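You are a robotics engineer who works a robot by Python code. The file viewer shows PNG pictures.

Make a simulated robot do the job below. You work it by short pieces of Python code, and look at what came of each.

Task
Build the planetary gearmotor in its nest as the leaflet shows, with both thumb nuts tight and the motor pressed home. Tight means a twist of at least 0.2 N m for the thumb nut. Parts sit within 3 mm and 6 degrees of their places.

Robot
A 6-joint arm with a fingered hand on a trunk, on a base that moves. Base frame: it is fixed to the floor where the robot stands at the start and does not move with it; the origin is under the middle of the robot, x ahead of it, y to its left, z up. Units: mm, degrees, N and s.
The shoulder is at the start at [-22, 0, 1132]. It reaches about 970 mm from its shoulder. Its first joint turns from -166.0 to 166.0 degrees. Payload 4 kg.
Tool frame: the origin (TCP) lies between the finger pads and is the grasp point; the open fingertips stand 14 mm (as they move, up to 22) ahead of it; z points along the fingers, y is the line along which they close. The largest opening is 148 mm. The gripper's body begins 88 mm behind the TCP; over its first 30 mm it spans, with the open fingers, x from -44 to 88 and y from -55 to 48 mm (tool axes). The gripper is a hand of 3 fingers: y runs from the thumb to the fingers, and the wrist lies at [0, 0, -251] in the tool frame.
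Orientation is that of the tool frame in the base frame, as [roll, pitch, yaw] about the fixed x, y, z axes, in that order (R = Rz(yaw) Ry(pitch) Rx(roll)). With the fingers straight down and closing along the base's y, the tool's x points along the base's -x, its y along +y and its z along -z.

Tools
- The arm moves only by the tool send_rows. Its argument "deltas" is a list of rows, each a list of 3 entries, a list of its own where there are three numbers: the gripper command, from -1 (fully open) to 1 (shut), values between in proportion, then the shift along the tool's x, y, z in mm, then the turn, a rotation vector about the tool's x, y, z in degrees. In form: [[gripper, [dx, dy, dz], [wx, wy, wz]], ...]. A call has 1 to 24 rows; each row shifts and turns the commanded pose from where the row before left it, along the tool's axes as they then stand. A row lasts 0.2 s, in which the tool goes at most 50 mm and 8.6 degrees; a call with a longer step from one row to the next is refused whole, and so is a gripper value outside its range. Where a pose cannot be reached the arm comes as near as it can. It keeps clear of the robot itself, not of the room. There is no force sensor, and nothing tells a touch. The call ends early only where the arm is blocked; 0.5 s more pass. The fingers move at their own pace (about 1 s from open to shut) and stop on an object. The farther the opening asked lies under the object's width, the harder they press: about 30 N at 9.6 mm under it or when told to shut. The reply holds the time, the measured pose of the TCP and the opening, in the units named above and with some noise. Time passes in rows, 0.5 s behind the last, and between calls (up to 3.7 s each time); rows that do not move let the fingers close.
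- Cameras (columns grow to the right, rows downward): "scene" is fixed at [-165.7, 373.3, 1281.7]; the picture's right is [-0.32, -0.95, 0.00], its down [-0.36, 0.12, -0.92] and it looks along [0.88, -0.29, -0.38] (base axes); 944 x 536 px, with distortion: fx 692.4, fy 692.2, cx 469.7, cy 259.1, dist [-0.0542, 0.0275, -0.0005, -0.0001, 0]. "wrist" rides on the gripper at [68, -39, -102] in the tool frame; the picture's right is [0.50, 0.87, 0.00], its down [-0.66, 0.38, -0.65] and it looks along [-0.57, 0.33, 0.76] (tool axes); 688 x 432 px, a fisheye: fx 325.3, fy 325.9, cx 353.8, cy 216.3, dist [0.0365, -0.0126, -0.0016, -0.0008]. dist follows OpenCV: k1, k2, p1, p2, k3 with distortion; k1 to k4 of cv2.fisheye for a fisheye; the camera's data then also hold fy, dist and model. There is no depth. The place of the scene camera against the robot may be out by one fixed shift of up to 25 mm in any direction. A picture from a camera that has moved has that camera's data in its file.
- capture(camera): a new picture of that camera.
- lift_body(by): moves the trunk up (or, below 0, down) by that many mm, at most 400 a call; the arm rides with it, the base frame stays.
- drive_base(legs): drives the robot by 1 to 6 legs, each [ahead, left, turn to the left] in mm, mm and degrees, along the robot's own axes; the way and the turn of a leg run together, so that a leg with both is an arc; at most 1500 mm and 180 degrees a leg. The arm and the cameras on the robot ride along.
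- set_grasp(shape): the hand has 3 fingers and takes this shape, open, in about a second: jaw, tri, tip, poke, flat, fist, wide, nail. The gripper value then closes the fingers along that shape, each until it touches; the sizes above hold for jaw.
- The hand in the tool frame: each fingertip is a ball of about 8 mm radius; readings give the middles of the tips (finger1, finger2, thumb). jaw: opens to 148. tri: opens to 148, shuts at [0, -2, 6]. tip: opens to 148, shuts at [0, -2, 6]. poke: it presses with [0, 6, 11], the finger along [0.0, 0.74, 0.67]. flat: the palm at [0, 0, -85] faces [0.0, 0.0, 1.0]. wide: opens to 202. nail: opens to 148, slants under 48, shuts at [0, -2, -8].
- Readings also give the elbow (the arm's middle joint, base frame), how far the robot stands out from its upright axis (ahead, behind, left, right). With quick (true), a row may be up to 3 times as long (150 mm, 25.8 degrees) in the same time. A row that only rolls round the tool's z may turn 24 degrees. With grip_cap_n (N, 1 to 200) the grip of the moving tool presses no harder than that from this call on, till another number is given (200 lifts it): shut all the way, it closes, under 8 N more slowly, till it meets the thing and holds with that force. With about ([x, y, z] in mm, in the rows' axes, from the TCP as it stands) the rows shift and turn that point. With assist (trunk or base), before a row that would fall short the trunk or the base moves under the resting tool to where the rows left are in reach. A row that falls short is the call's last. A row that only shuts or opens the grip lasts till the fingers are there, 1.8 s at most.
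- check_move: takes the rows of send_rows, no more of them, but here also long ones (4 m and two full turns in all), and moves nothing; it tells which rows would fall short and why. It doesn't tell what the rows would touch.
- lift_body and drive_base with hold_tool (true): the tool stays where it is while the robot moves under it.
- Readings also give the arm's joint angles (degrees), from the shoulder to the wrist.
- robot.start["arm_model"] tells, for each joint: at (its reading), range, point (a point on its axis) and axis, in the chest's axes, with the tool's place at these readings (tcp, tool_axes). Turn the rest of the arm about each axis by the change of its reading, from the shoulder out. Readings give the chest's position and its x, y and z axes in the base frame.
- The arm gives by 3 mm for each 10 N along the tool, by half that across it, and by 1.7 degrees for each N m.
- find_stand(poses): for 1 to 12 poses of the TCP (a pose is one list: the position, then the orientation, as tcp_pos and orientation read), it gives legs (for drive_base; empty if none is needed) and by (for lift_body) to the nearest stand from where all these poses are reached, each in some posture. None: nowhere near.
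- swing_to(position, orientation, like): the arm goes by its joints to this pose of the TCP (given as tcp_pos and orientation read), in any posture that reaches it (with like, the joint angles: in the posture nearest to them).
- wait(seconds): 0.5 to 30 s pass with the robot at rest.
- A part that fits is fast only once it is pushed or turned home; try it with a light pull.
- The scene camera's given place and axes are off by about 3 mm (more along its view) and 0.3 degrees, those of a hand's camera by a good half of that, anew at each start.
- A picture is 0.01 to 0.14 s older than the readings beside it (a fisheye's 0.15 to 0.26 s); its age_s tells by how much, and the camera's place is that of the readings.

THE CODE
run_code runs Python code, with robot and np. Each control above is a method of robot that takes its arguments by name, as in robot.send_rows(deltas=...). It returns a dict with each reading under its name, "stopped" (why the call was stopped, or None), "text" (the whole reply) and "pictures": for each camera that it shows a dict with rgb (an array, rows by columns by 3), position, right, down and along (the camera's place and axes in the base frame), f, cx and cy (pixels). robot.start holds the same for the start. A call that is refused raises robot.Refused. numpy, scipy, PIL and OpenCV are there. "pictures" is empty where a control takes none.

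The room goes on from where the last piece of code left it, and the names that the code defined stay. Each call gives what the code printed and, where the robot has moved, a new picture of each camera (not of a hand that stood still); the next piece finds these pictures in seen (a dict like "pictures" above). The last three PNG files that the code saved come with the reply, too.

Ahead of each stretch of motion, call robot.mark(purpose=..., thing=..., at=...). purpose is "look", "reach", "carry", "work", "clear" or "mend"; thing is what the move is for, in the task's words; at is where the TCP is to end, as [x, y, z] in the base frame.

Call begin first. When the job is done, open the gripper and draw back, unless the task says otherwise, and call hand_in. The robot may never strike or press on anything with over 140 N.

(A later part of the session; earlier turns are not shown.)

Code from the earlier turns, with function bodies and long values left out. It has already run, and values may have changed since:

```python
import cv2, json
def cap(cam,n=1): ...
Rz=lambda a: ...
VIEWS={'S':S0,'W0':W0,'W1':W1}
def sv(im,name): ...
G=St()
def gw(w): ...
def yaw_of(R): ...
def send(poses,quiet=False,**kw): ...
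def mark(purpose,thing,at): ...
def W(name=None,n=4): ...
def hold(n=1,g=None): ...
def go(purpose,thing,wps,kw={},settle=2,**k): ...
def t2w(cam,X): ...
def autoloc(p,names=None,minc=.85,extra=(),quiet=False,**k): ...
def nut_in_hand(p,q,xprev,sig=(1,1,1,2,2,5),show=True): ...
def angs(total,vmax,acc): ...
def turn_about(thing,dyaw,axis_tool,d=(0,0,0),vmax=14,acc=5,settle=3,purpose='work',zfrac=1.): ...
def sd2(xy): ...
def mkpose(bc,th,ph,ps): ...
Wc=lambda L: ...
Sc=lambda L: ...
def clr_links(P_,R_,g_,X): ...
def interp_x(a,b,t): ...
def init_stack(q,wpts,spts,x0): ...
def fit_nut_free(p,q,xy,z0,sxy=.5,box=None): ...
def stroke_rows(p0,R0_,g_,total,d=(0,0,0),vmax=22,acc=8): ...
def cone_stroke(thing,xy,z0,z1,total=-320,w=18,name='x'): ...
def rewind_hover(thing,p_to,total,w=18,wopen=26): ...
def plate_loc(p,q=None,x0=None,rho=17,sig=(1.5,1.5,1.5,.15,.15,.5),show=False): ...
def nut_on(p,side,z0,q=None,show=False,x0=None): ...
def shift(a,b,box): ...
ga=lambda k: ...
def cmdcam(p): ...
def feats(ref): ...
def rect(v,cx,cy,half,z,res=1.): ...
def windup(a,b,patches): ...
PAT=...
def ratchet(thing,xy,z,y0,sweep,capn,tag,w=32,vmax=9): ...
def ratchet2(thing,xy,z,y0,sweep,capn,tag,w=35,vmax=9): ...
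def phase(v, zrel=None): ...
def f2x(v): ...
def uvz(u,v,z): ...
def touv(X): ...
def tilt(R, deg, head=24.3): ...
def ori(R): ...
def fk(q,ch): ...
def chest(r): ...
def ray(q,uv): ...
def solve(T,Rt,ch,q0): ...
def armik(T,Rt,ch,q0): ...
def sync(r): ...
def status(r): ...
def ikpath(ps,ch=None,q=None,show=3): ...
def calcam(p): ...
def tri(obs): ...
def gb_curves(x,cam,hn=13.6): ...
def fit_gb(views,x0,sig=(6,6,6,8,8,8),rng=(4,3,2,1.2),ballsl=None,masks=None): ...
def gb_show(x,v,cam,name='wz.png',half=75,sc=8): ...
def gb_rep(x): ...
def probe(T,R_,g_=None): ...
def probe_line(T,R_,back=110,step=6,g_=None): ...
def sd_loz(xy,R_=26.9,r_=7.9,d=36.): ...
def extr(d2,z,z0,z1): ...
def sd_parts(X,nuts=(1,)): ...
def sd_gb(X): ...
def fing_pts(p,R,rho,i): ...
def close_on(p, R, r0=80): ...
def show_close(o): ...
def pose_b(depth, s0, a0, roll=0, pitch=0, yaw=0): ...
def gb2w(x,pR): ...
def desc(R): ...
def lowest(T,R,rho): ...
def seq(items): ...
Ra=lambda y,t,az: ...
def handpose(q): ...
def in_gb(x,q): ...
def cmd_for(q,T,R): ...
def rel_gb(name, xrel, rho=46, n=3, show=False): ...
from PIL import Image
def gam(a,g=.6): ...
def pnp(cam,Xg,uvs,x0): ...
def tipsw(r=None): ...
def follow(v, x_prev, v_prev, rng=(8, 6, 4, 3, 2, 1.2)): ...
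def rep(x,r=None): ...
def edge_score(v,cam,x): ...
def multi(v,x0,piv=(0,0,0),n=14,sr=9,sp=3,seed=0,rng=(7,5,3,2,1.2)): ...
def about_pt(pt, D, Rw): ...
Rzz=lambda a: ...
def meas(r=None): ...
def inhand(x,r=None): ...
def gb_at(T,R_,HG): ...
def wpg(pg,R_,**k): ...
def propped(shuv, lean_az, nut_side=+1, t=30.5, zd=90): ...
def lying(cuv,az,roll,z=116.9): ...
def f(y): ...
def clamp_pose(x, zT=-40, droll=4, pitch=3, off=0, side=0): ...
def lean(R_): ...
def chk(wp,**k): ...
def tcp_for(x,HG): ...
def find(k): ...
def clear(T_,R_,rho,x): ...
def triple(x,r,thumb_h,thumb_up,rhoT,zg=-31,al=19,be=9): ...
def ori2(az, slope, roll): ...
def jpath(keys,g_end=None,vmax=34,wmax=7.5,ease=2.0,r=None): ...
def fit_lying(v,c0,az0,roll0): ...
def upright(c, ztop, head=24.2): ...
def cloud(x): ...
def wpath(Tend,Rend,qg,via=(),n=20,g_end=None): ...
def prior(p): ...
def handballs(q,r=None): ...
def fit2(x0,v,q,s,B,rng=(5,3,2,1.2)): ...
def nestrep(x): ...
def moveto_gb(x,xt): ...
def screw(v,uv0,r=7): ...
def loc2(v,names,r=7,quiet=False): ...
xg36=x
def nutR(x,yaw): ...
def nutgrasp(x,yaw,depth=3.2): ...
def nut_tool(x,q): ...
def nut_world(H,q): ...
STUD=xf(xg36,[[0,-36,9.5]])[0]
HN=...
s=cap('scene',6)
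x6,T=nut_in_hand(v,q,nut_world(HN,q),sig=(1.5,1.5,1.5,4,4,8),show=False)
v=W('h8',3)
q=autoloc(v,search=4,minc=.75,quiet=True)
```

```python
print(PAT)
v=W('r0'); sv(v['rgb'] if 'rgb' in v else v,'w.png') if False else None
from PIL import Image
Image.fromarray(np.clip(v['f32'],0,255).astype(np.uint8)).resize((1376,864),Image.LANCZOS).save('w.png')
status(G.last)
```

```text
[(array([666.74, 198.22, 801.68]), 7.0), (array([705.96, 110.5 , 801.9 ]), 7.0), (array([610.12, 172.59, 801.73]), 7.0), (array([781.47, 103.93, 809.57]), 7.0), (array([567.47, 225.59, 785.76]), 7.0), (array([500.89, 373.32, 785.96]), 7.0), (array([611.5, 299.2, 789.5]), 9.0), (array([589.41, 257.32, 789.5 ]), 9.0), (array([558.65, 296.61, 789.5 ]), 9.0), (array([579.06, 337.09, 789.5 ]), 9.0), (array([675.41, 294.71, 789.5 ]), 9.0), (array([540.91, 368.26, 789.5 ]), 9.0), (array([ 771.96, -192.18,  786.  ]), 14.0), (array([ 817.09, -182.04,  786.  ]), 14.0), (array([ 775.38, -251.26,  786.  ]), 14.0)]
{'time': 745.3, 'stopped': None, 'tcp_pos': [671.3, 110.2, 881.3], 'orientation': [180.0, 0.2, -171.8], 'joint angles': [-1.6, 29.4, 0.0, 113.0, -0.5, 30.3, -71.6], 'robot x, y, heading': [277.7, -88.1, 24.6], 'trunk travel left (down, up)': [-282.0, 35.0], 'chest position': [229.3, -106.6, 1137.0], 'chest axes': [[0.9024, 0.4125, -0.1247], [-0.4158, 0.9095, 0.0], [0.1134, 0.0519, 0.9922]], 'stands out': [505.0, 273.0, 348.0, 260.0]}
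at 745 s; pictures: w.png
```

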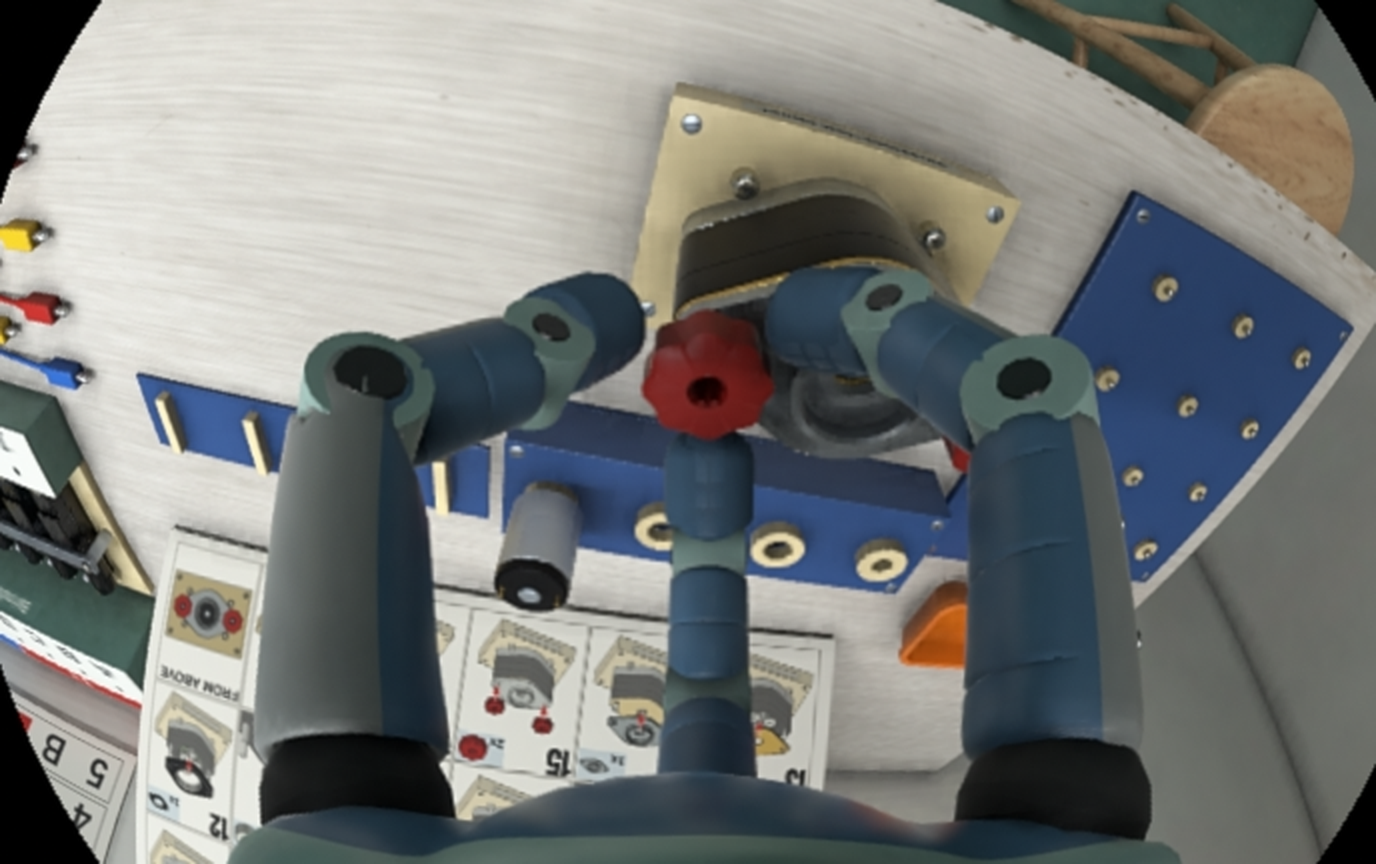

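```python
XY=np.array([672.1,109.8])
p0=G.p.copy(); R0=G.R.copy()
ps=[(np.r_[XY,z],R0,gw(33)) for z in (885.5,890,893.5)]
aa=angs(97,22,8)
ps+=[(np.r_[XY,min(897.5,895.5+2*i)],Rz(a)@R0,gw(33) if i<2 else gw(18)) for i,a in enumerate(aa)]
mark('work','right thumb nut',ps[-1][0]); r=send(ps+[ps[-1]]*2,quick=True)
v=W('r1'); q=autoloc(v,search=4,minc=.75)
xp,x,T=nut_on(v,-1,16.7,q=q,show=True,x0=xg36); print(T,G.p, r['joint angles'])
```

```text
t 747.8 tcp [671.6 108.4 897.2] cmd [672.1 109.8 897.5] err [-0.5 -1.4 -0.3] rot err [0.17 0.15 0.1 ] yaw 285.0 w 17.0 stopped None
   tips [[15.2, 9.3, 5.3], [-14.4, 7.3, 6.5], [0.5, -16.9, 5.7]] q [-1.5, 27.6, 0.0, 112.8, 0.0, 32.6, -169.1]
  loc shift [ 0.09 -0.75 -0.26] [0.09 0.05 0.04] {'nsBR': 0.07}
  plate [657.33 142.08 862.48  -0.25  -0.26  24.49] 0.34 34 | nut h 16.88 dxy [-0.11  0.13] phase 39.8 e 0.31 | stud-T [  0.56   0.52 -35.  ]
[671.6  108.86 897.67] [672.1 109.8 897.5] [-1.5, 27.6, 0.0, 112.8, 0.0, 32.6, -169.1]
at 748 s; pictures: scene, wrist, w2.png, wz.png
```

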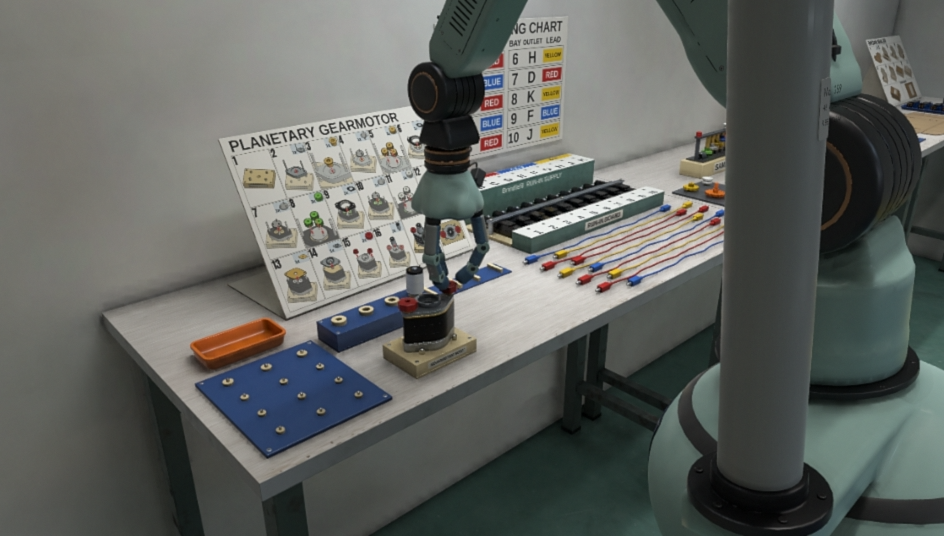

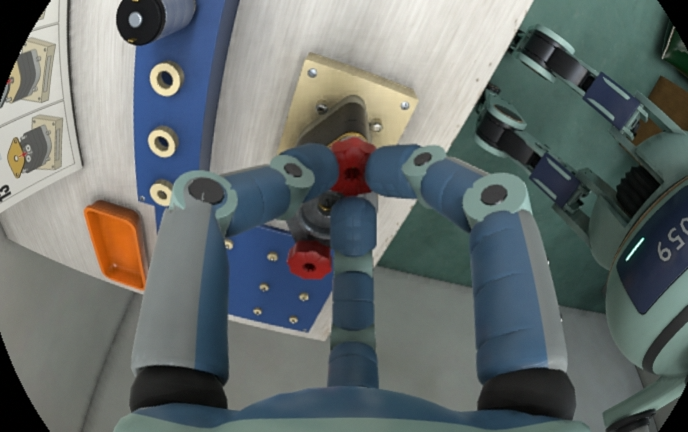

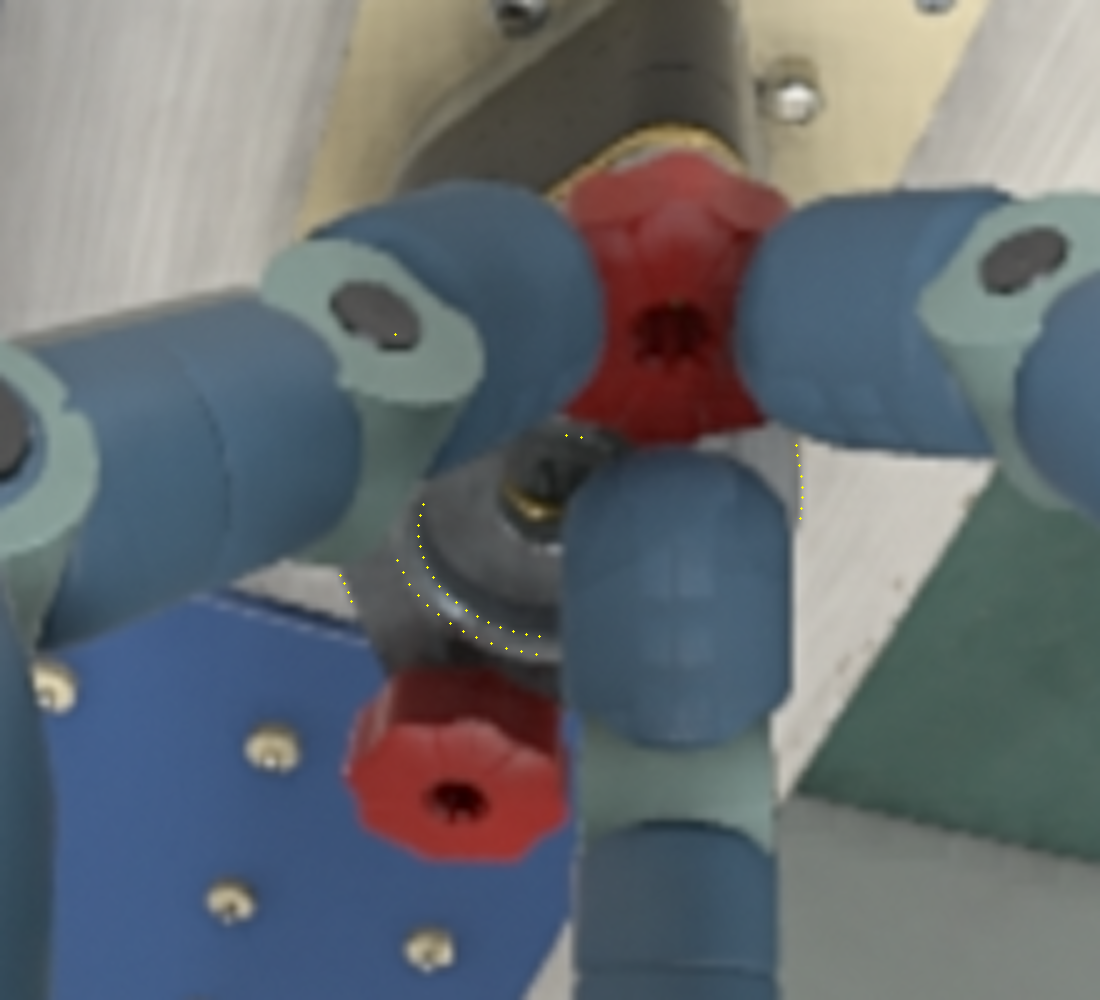

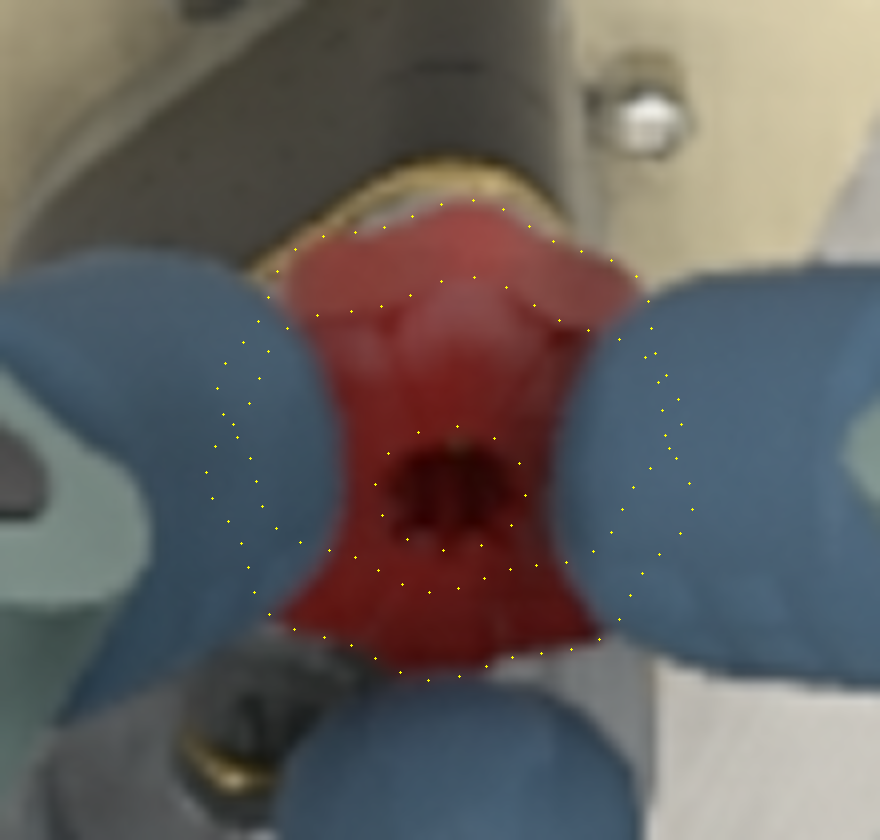

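```python
XY=np.array([672.4,109.9])
r=cone_stroke('right thumb nut',XY,889.6,888.8,total=-320,w=18)
v=W('r2'); q=autoloc(v,search=4,minc=.75)
xp,x,T=nut_on(v,-1,16,q=q,show=True,x0=xg36); print(T,G.p, r['joint angles'])
```

```text
t 748.6 tcp [671.1 109.1 892.3] cmd [672.4 109.9 889.6] err [-1.3 -0.8  2.7] rot err [0.26 0.17 0.  ] yaw 285.0 w 18.5 stopped None
   tips [[15.2, 9.3, 5.3], [-14.8, 8.1, 5.0], [0.5, -16.9, 5.7]] q [-1.5, 28.3, 0.0, 112.6, 0.1, 32.0, -169.0]
t 752.9 tcp [672.7 109.6 890.8] cmd [672.4 109.9 888.8] err [ 0.3 -0.3  2. ] rot err [ 0.11 -0.2  -0.1 ] yaw 325.0 w 19.4 stopped None
   tips [[15.2, 9.3, 5.3], [-14.4, 8.4, 6.0], [0.5, -16.9, 5.7]] q [-1.6, 28.5, 0.0, 112.8, -0.4, 31.5, 151.6]
  loc shift [0.36 0.25 0.15] [ 0.04 -0.07  0.  ] {'bsFL': 0.05}
  plate [658.99 142.36 863.3   -0.03  -0.52  21.93] 0.41 57 | nut h 14.39 dxy [-0.24  1.12] phase 43.1 e 0.34 | stud-T [ -0.19  -1.24 -27.14]
[672.49 110.18 890.53] [672.4 109.9 888.8] [-1.6, 28.5, 0.0, 112.8, -0.4, 31.5, 151.6]
at 753 s; pictures: scene, wrist, w2.png, wz.png
```

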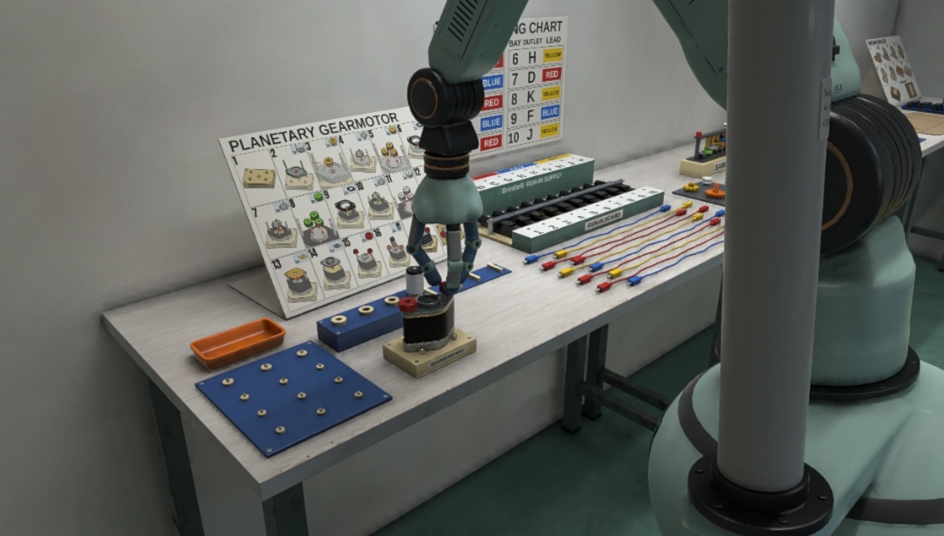

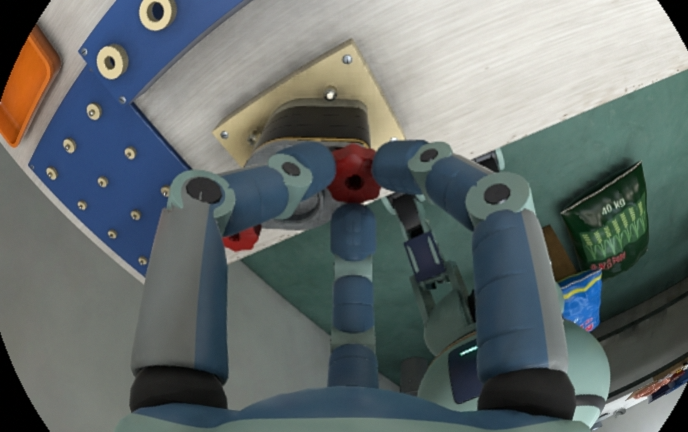

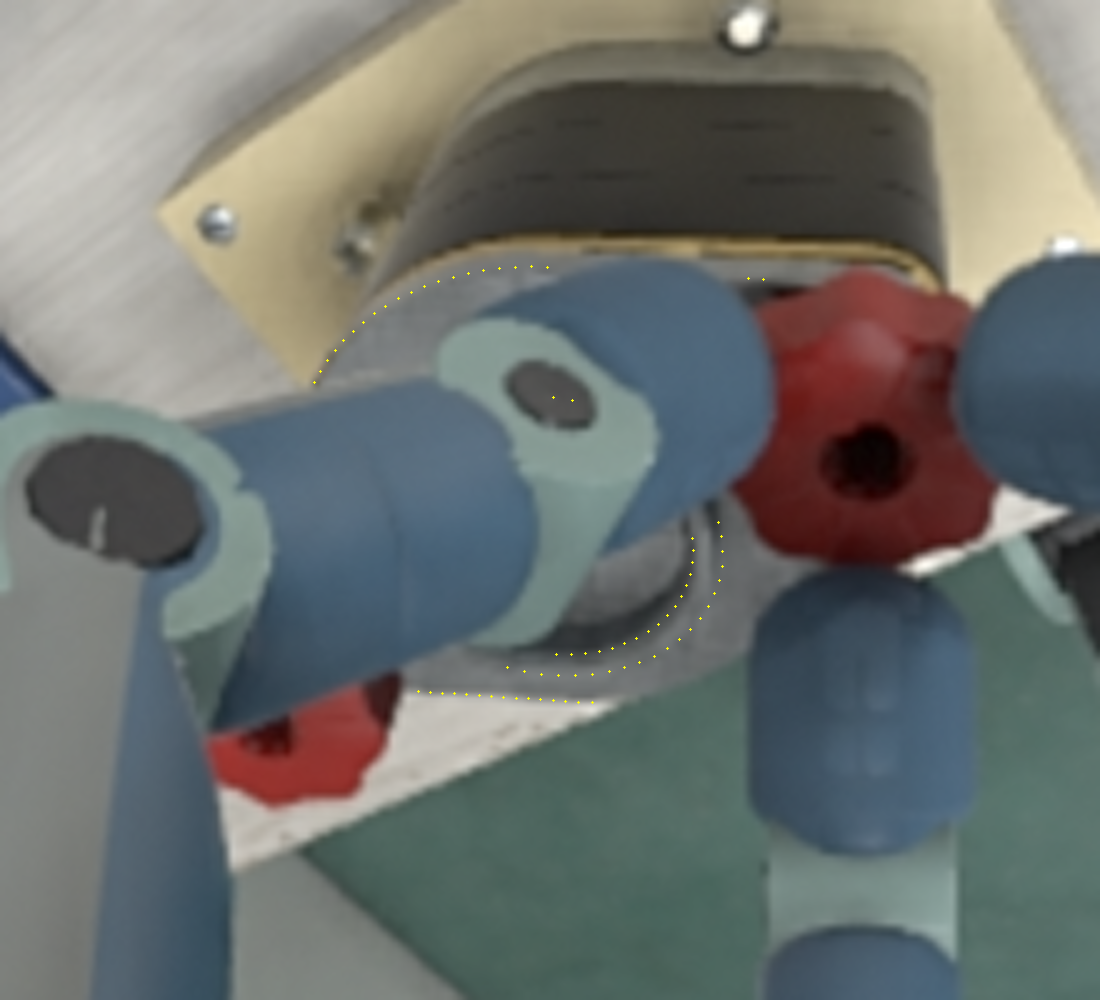

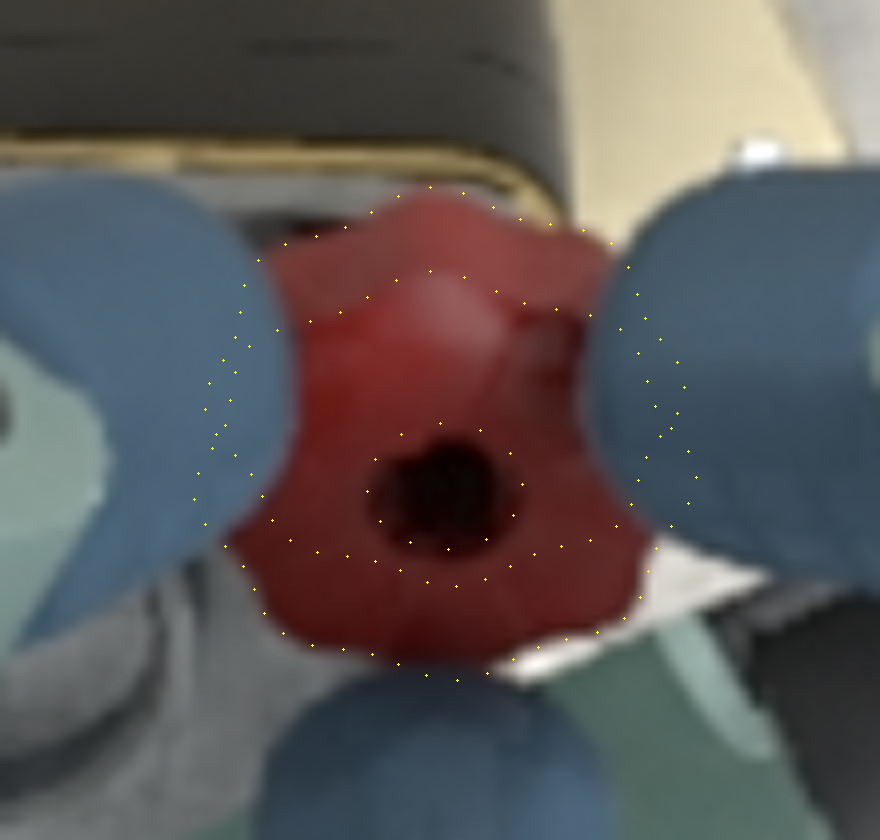

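```python
def lift_rewind(thing,xy,zh,total=320,w=18,wopen=24):
    R0=G.R.copy(); z=G.p[2]
    ps=[(np.r_[xy,z+(zh-z)*.6],R0,G.g),(np.r_[xy,zh+.5],R0,gw(wopen))]
    aa=angs(total,22,8); n=len(aa)
    ps+=[(np.r_[xy,zh],Rz(a)@R0,gw(wopen) if i<n//2 else gw(w)) for i,a in enumerate(aa)]
    mark('work',thing,ps[-1][0]); return send(ps+[ps[-1]]*2,quick=True)
r=lift_rewind('right thumb nut',XY,896.5)
v=W('r3'); q=autoloc(v,search=4,minc=.75)
xp,x,T=nut_on(v,-1,16,q=q,show=True,x0=xg36); print(T,G.p, x)
```

```text
t 757.2 tcp [671.6 108.8 895.2] cmd [672.4 109.9 896.5] err [-0.8 -1.1 -1.3] rot err [0.19 0.05 0.3 ] yaw 285.0 w 19.4 stopped None
   tips [[15.4, 8.8, 5.1], [-14.9, 8.3, 5.8], [0.5, -16.9, 5.7]] q [-1.5, 27.7, 0.0, 112.8, 0.0, 32.2, -169.2]
  loc shift [ 1.1   0.54 -0.01] [ 0.06 -0.12 -0.04] {'nsBR': 0.08}
  plate [658.6  141.18 862.98  -0.31  -0.11  25.08] 0.43 38 | nut h 16.24 dxy [-1.05  0.12] phase 43.5 e 0.3 | stud-T [  2.13  -0.86 -32.18]
[671.68 109.51 895.37] [672.4 109.9 896.5] [672.76 108.78 879.22  -1.13  -1.55  -1.54]
at 757 s; pictures: scene, wrist, w2.png, wz.png
```

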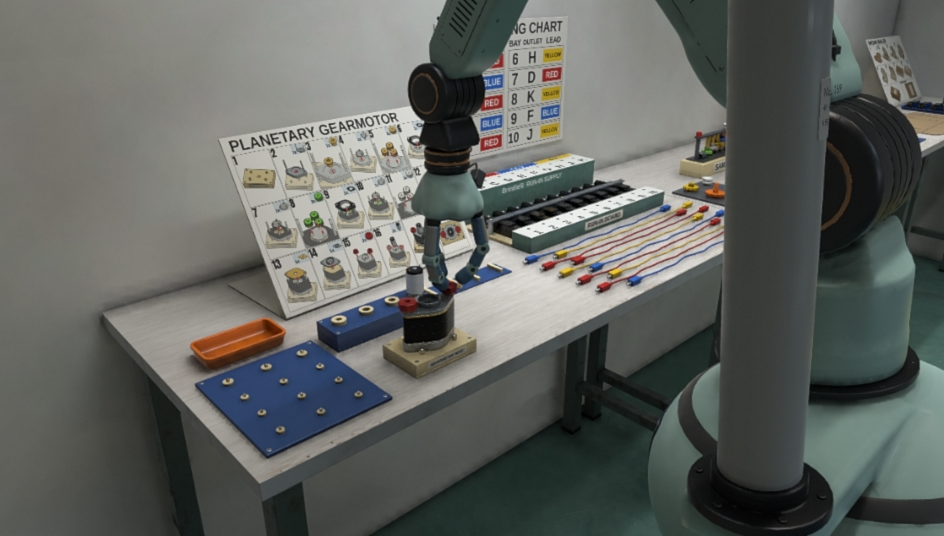

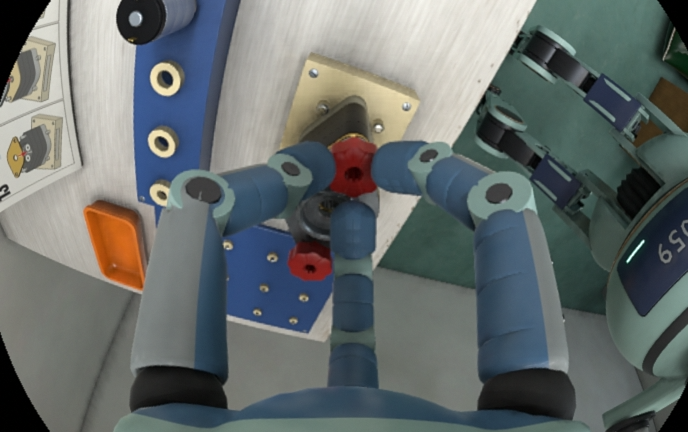

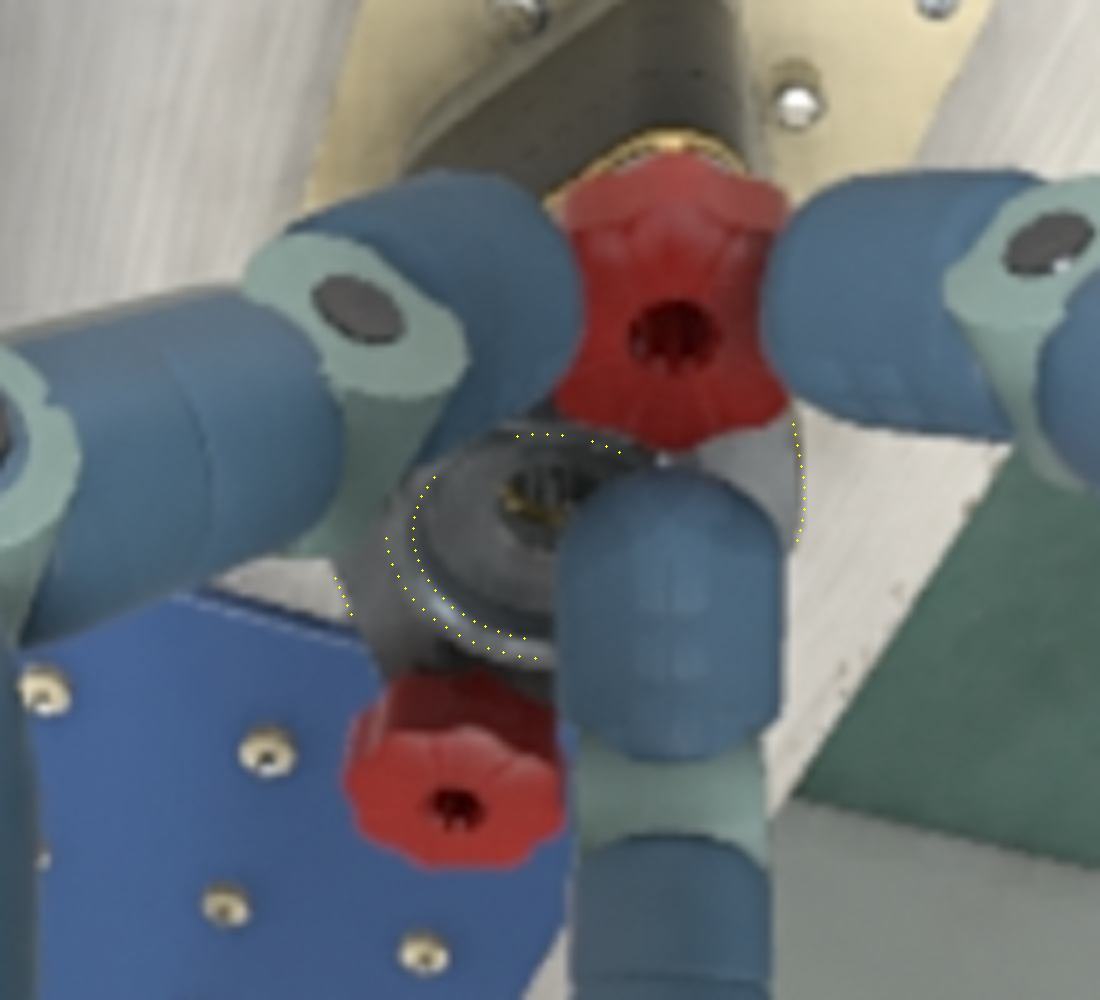

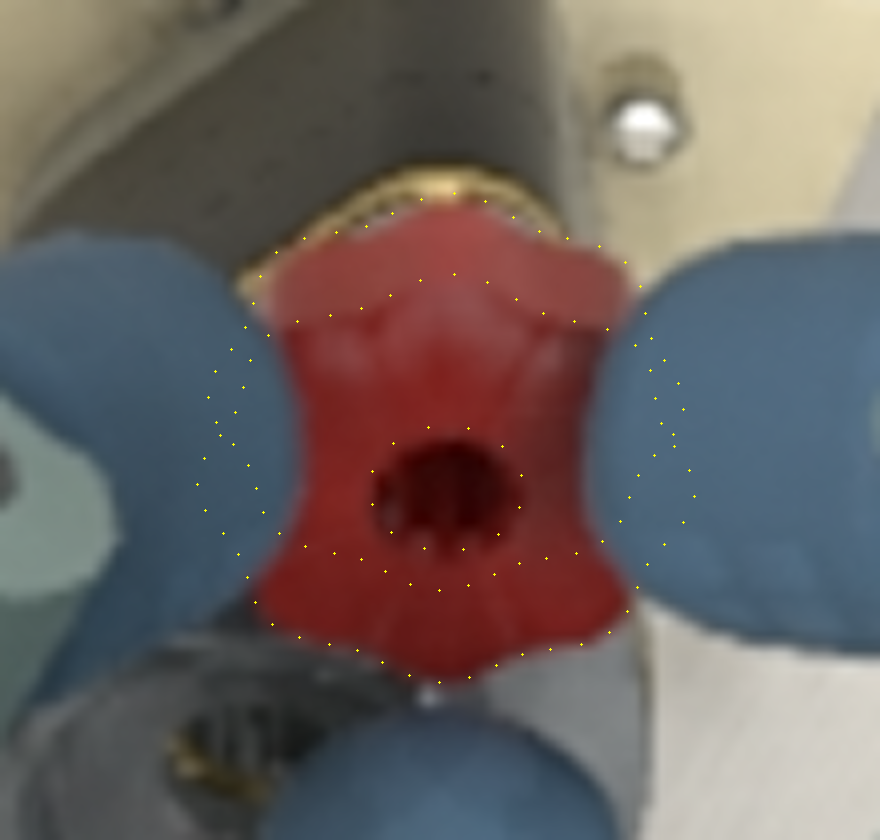

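```python
XY=np.array([672.6,109.7])
r=cone_stroke('right thumb nut',XY,888.7,887.8,total=-320,w=18)
v=W('r4'); q=autoloc(v,search=4,minc=.75); x=fit_nut_free(v,q,STUD[:2],877.5); print('T',t2w(q,[0,0,0]))
r=lift_rewind('right thumb nut',XY,895.5)
v=W('r5'); q=autoloc(v,search=4,minc=.75)
xp,x,T=nut_on(v,-1,15.2,q=q,show=True,x0=xg36); print(T,G.p, x)
```

```text
t 758.1 tcp [670.7 108.6 890.1] cmd [672.6 109.7 888.7] err [-1.9 -1.1  1.4] rot err [ 0.32 -0.02 -0.  ] yaw 285.0 w 20.3 stopped None
   tips [[14.0, 8.7, 5.5], [-15.0, 8.2, 4.6], [0.3, -15.9, 4.6]] q [-1.4, 28.4, 0.0, 112.8, 0.2, 31.6, -169.2]
t 762.4 tcp [670.5 108.3 890. ] cmd [672.6 109.7 887.8] err [-2.1 -1.4  2.2] rot err [-0.11  0.2   0.  ] yaw 325.0 w 18.4 stopped None
   tips [[13.8, 6.6, 5.2], [-13.2, 8.0, 4.9], [0.2, -13.1, 4.9]] q [-1.5, 28.5, 0.0, 112.7, -0.2, 31.9, 151.3]
  loc shift [-0.17  0.11  0.14] [-0.03 -0.01 -0.03] {'bsFL': 0.03}
  nut [675.39 108.78 882.47  -0.13  -6.01   0.18] 0.39
T [671.97 108.4  891.94]
t 766.7 tcp [672.7 108.1 894. ] cmd [672.6 109.7 895.5] err [ 0.1 -1.6 -1.5] rot err [0.1  0.03 0.  ] yaw 285.0 w 18.1 stopped None
   tips [[14.2, 9.1, 6.0], [-13.5, 8.8, 4.9], [-0.7, -17.5, 5.9]] q [-1.5, 27.9, 0.0, 112.8, -0.2, 32.1, -168.8]
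  loc shift [ 0.37 -0.29 -0.14] [ 0.07 -0.01  0.  ] {'nsBR': 0.04}
  plate [657.79 141.59 862.33  -0.1   -0.29  24.04] 0.32 38 | nut h 14.85 dxy [-0.11  0.54] phase 0.7 e 0.34 | stud-T [  0.35  -0.06 -32.07]
[672.03 108.78 894.49] [672.6 109.7 895.5] [672.27 109.25 877.18  -0.28  -0.85   0.69]
at 767 s; pictures: scene, wrist, w2.png, wz.png
```

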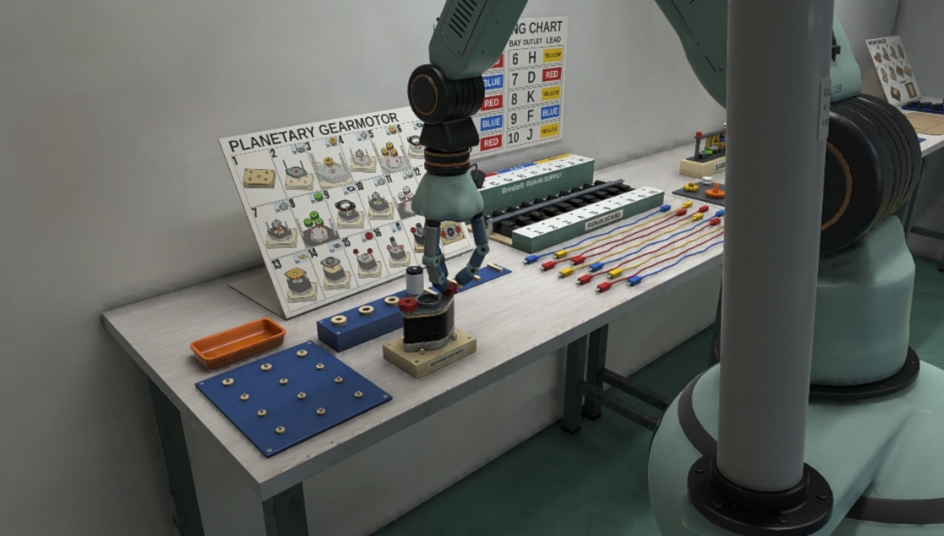

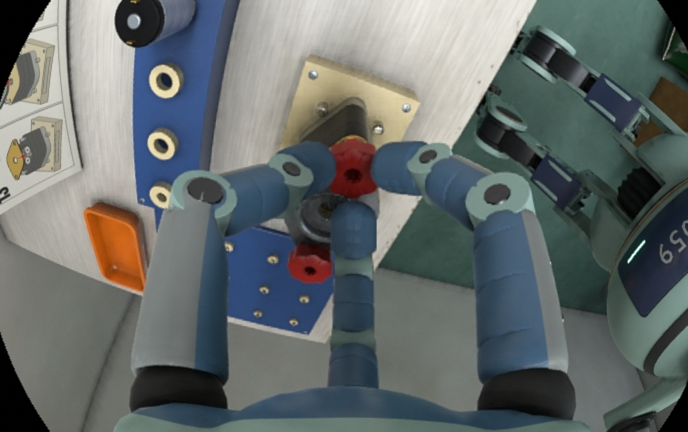

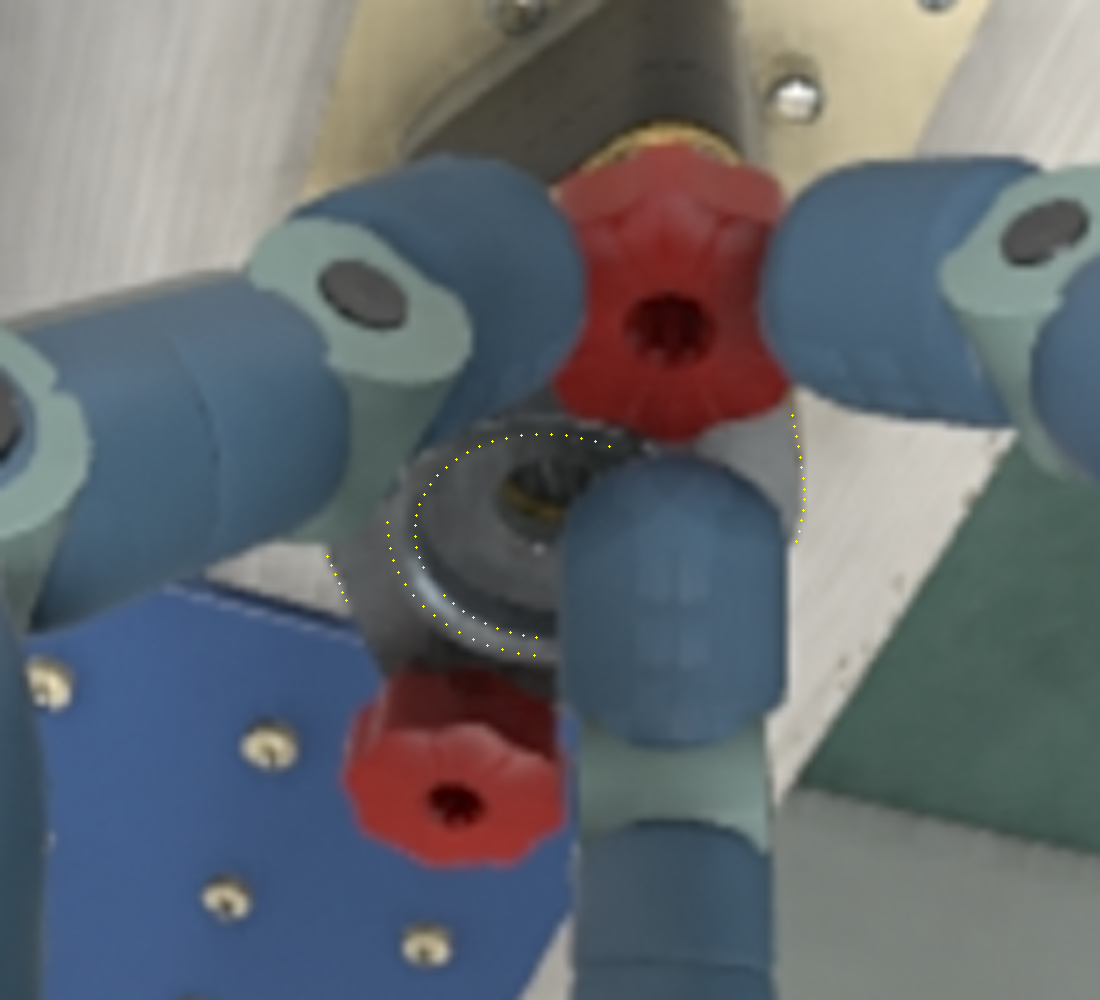

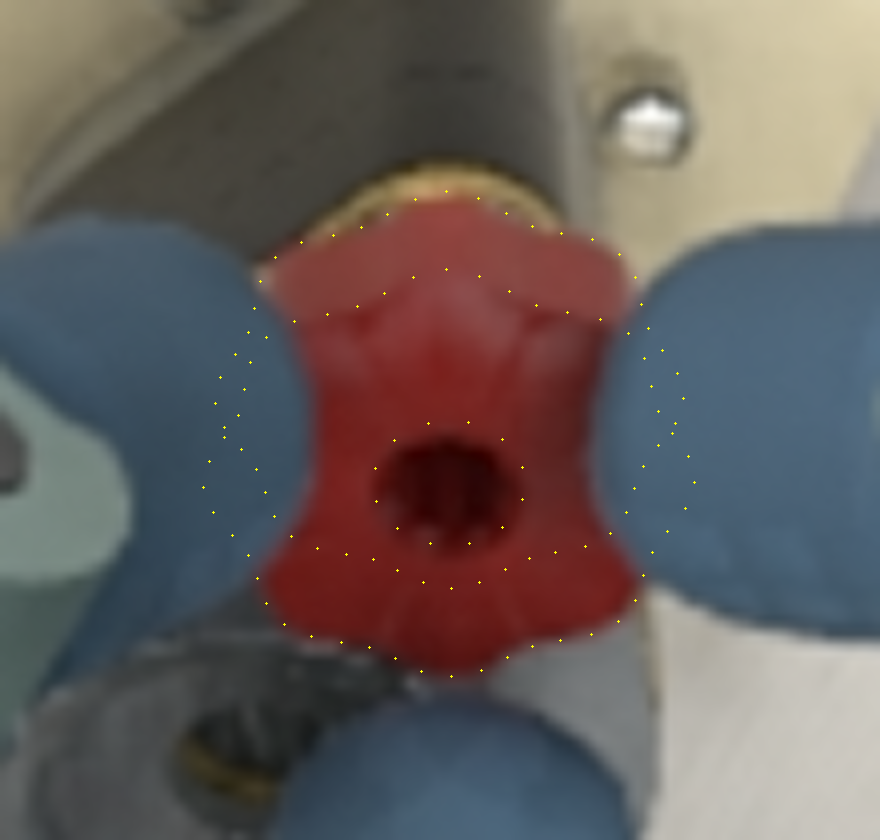

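```python
r=cone_stroke('right thumb nut',XY,887.8,886.9,total=-320,w=18)
v=W('r6'); print(r['tcp_pos'])
r=lift_rewind('right thumb nut',XY,894.6)
v=W('r7'); q=autoloc(v,search=4,minc=.75)
xp,x,T=nut_on(v,-1,14.2,q=q,show=True,x0=xg36); print(T,G.p, x)
```

```text
t 767.3 tcp [671.4 108.9 890.2] cmd [672.6 109.7 887.8] err [-1.2 -0.8  2.4] rot err [ 0.12 -0.07 -0.1 ] yaw 285.0 w 18.6 stopped None
   tips [[14.2, 9.1, 6.0], [-13.6, 9.0, 4.9], [-0.7, -17.5, 5.9]] q [-1.5, 28.5, 0.0, 112.8, -0.1, 31.5, -168.8]
t 771.6 tcp [672.7 109.6 889. ] cmd [672.6 109.7 886.9] err [ 0.1 -0.1  2.1] rot err [ 0.24 -0.53  0.3 ] yaw 325.0 w 16.9 stopped None
   tips [[15.3, 8.7, 6.6], [-15.2, 8.8, 4.8], [-0.7, -17.5, 5.9]] q [-1.6, 28.5, 0.0, 113.1, -0.4, 30.7, 151.3]
[672.7, 109.6, 889.0]
t 775.9 tcp [671.  108.8 892.3] cmd [672.6 109.7 894.6] err [-1.6 -0.9 -2.3] rot err [-0.12  0.07  0.1 ] yaw 285.0 w 18.4 stopped None
   tips [[15.3, 8.7, 6.6], [-15.3, 9.4, 6.3], [-0.7, -17.5, 5.9]] q [-1.6, 28.1, 0.0, 112.7, -0.4, 32.1, -168.7]
  loc shift [ 0.65 -0.16 -0.14] [ 0.08 -0.05 -0.01] {'nsBR': 0.06}
  plate [658.81 140.53 864.07   0.08  -0.17  24.23] 0.53 43 | nut h 15.05 dxy [-0.12  0.58] phase 6.0 e 0.38 | stud-T [  1.64  -1.1  -29.68]
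[671.9  108.77 893.73] [672.6 109.7 894.6] [673.42 108.25 879.12  -1.41  -1.87   5.98]
at 776 s; pictures: scene, wrist, w2.png, wz.png
```

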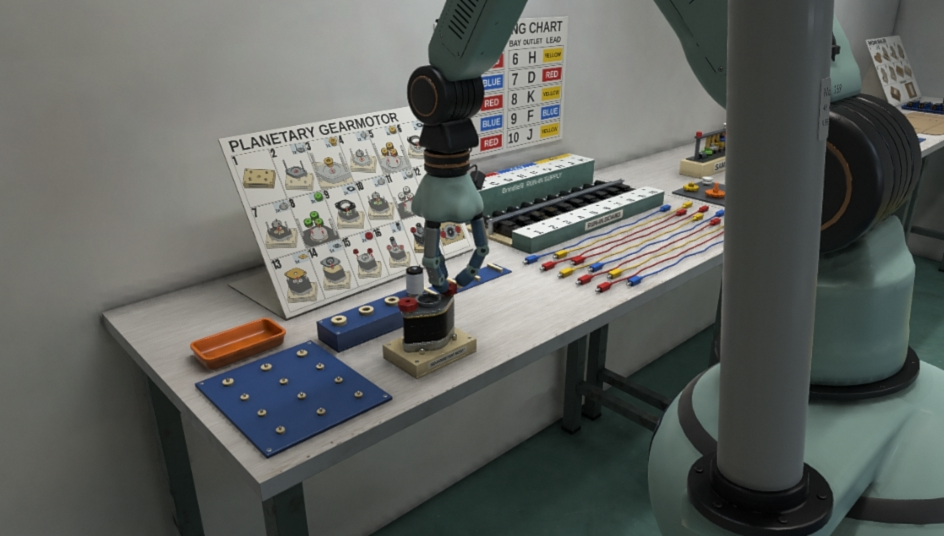

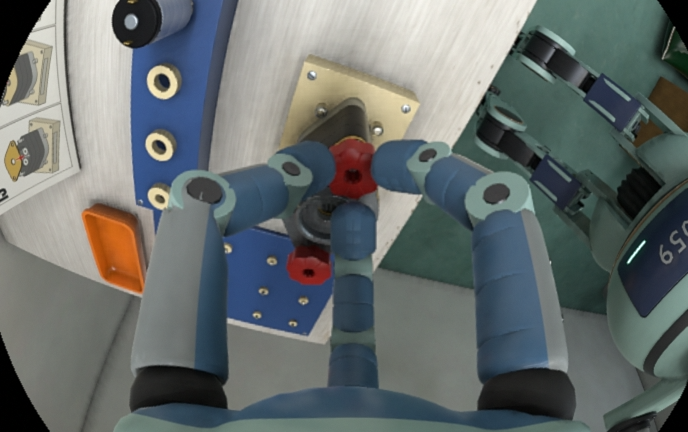

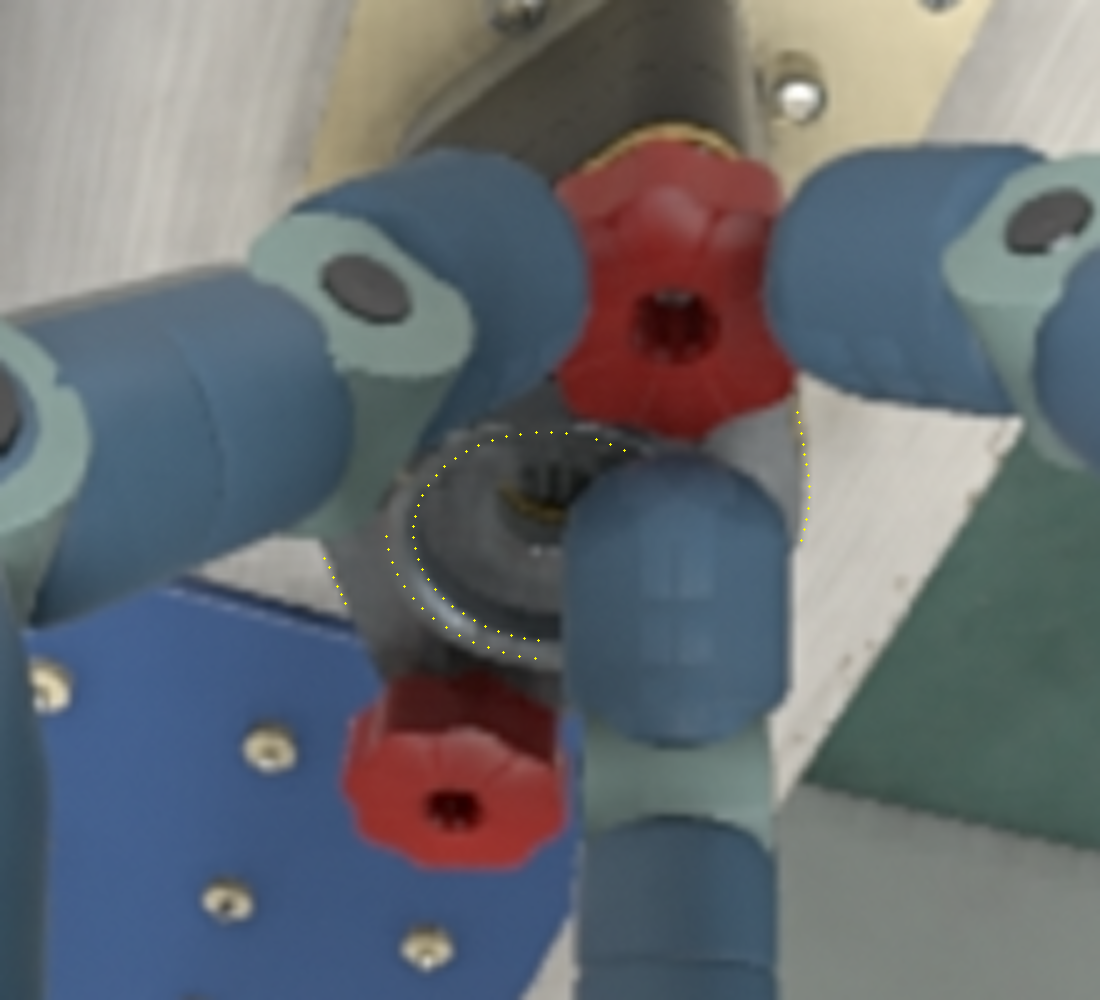

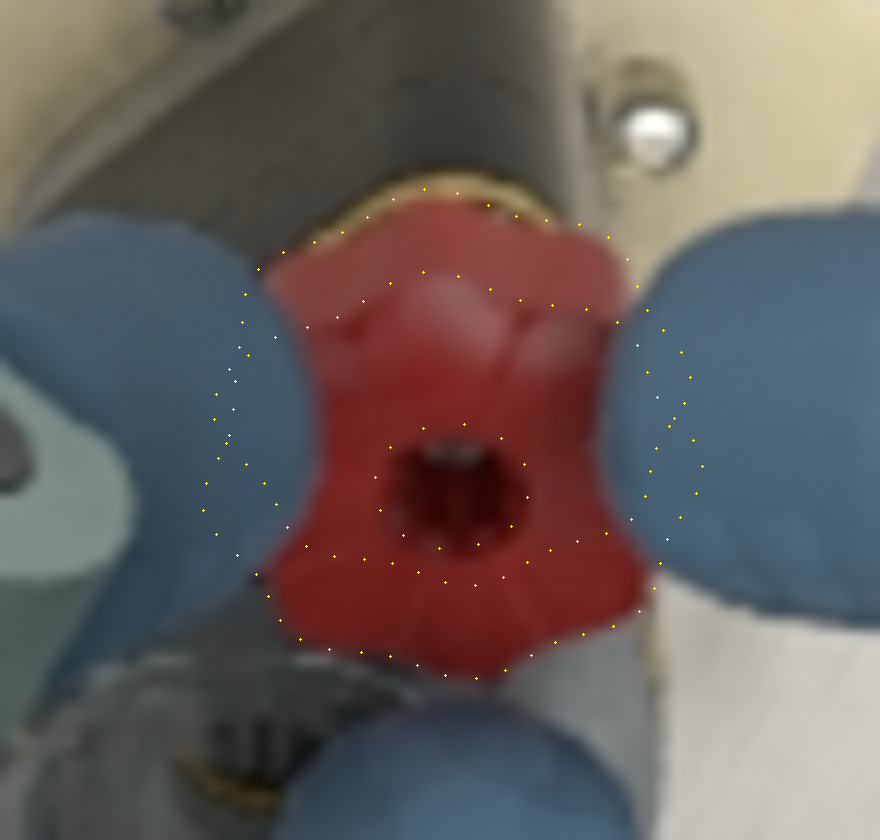

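```python
r=cone_stroke('right thumb nut',XY,886.9,886.0,total=-320,w=18)
v=W('r8'); print(r['tcp_pos']); q=autoloc(v,search=4,minc=.75); print(t2w(q,[0,0,0]))
a=[cv2.resize(np.clip(VIEWS[k]['f32'][110:250,280:430],0,255),None,fx=3.5,fy=3.5,interpolation=cv2.INTER_LANCZOS4) for k in ['r2','r4','r6','r8']]
sv((255*(np.clip(np.vstack([np.hstack(a[:2]),np.hstack(a[2:])]),0,255)/255)**.7).astype(np.uint8),'t.png')
```

```text
t 776.6 tcp [671.  107.4 888.6] cmd [672.6 109.7 886.9] err [-1.6 -2.3  1.7] rot err [ 0. -0.  0.] yaw 285.0 w 19.0 stopped None
   tips [[15.3, 8.7, 6.6], [-15.3, 9.4, 6.3], [-0.7, -17.5, 5.9]] q [-1.5, 28.7, 0.0, 112.7, -0.4, 31.5, -168.6]
t 780.9 tcp [670.8 108.3 888. ] cmd [672.6 109.7 886. ] err [-1.8 -1.4  2. ] rot err [ 0.39 -0.15  0.2 ] yaw 325.0 w 18.9 stopped None
   tips [[15.2, 7.9, 5.7], [-15.3, 9.4, 6.3], [-0.7, -17.5, 5.9]] q [-1.5, 28.7, 0.0, 113.0, -0.1, 30.9, 151.0]
[670.8, 108.3, 888.0]
  loc shift [0.48 0.74 0.51] [ 0.03 -0.18 -0.04] {'bsFL': 0.1}
[672.37 109.21 888.03]
at 781 s; pictures: scene, wrist, t.png
```

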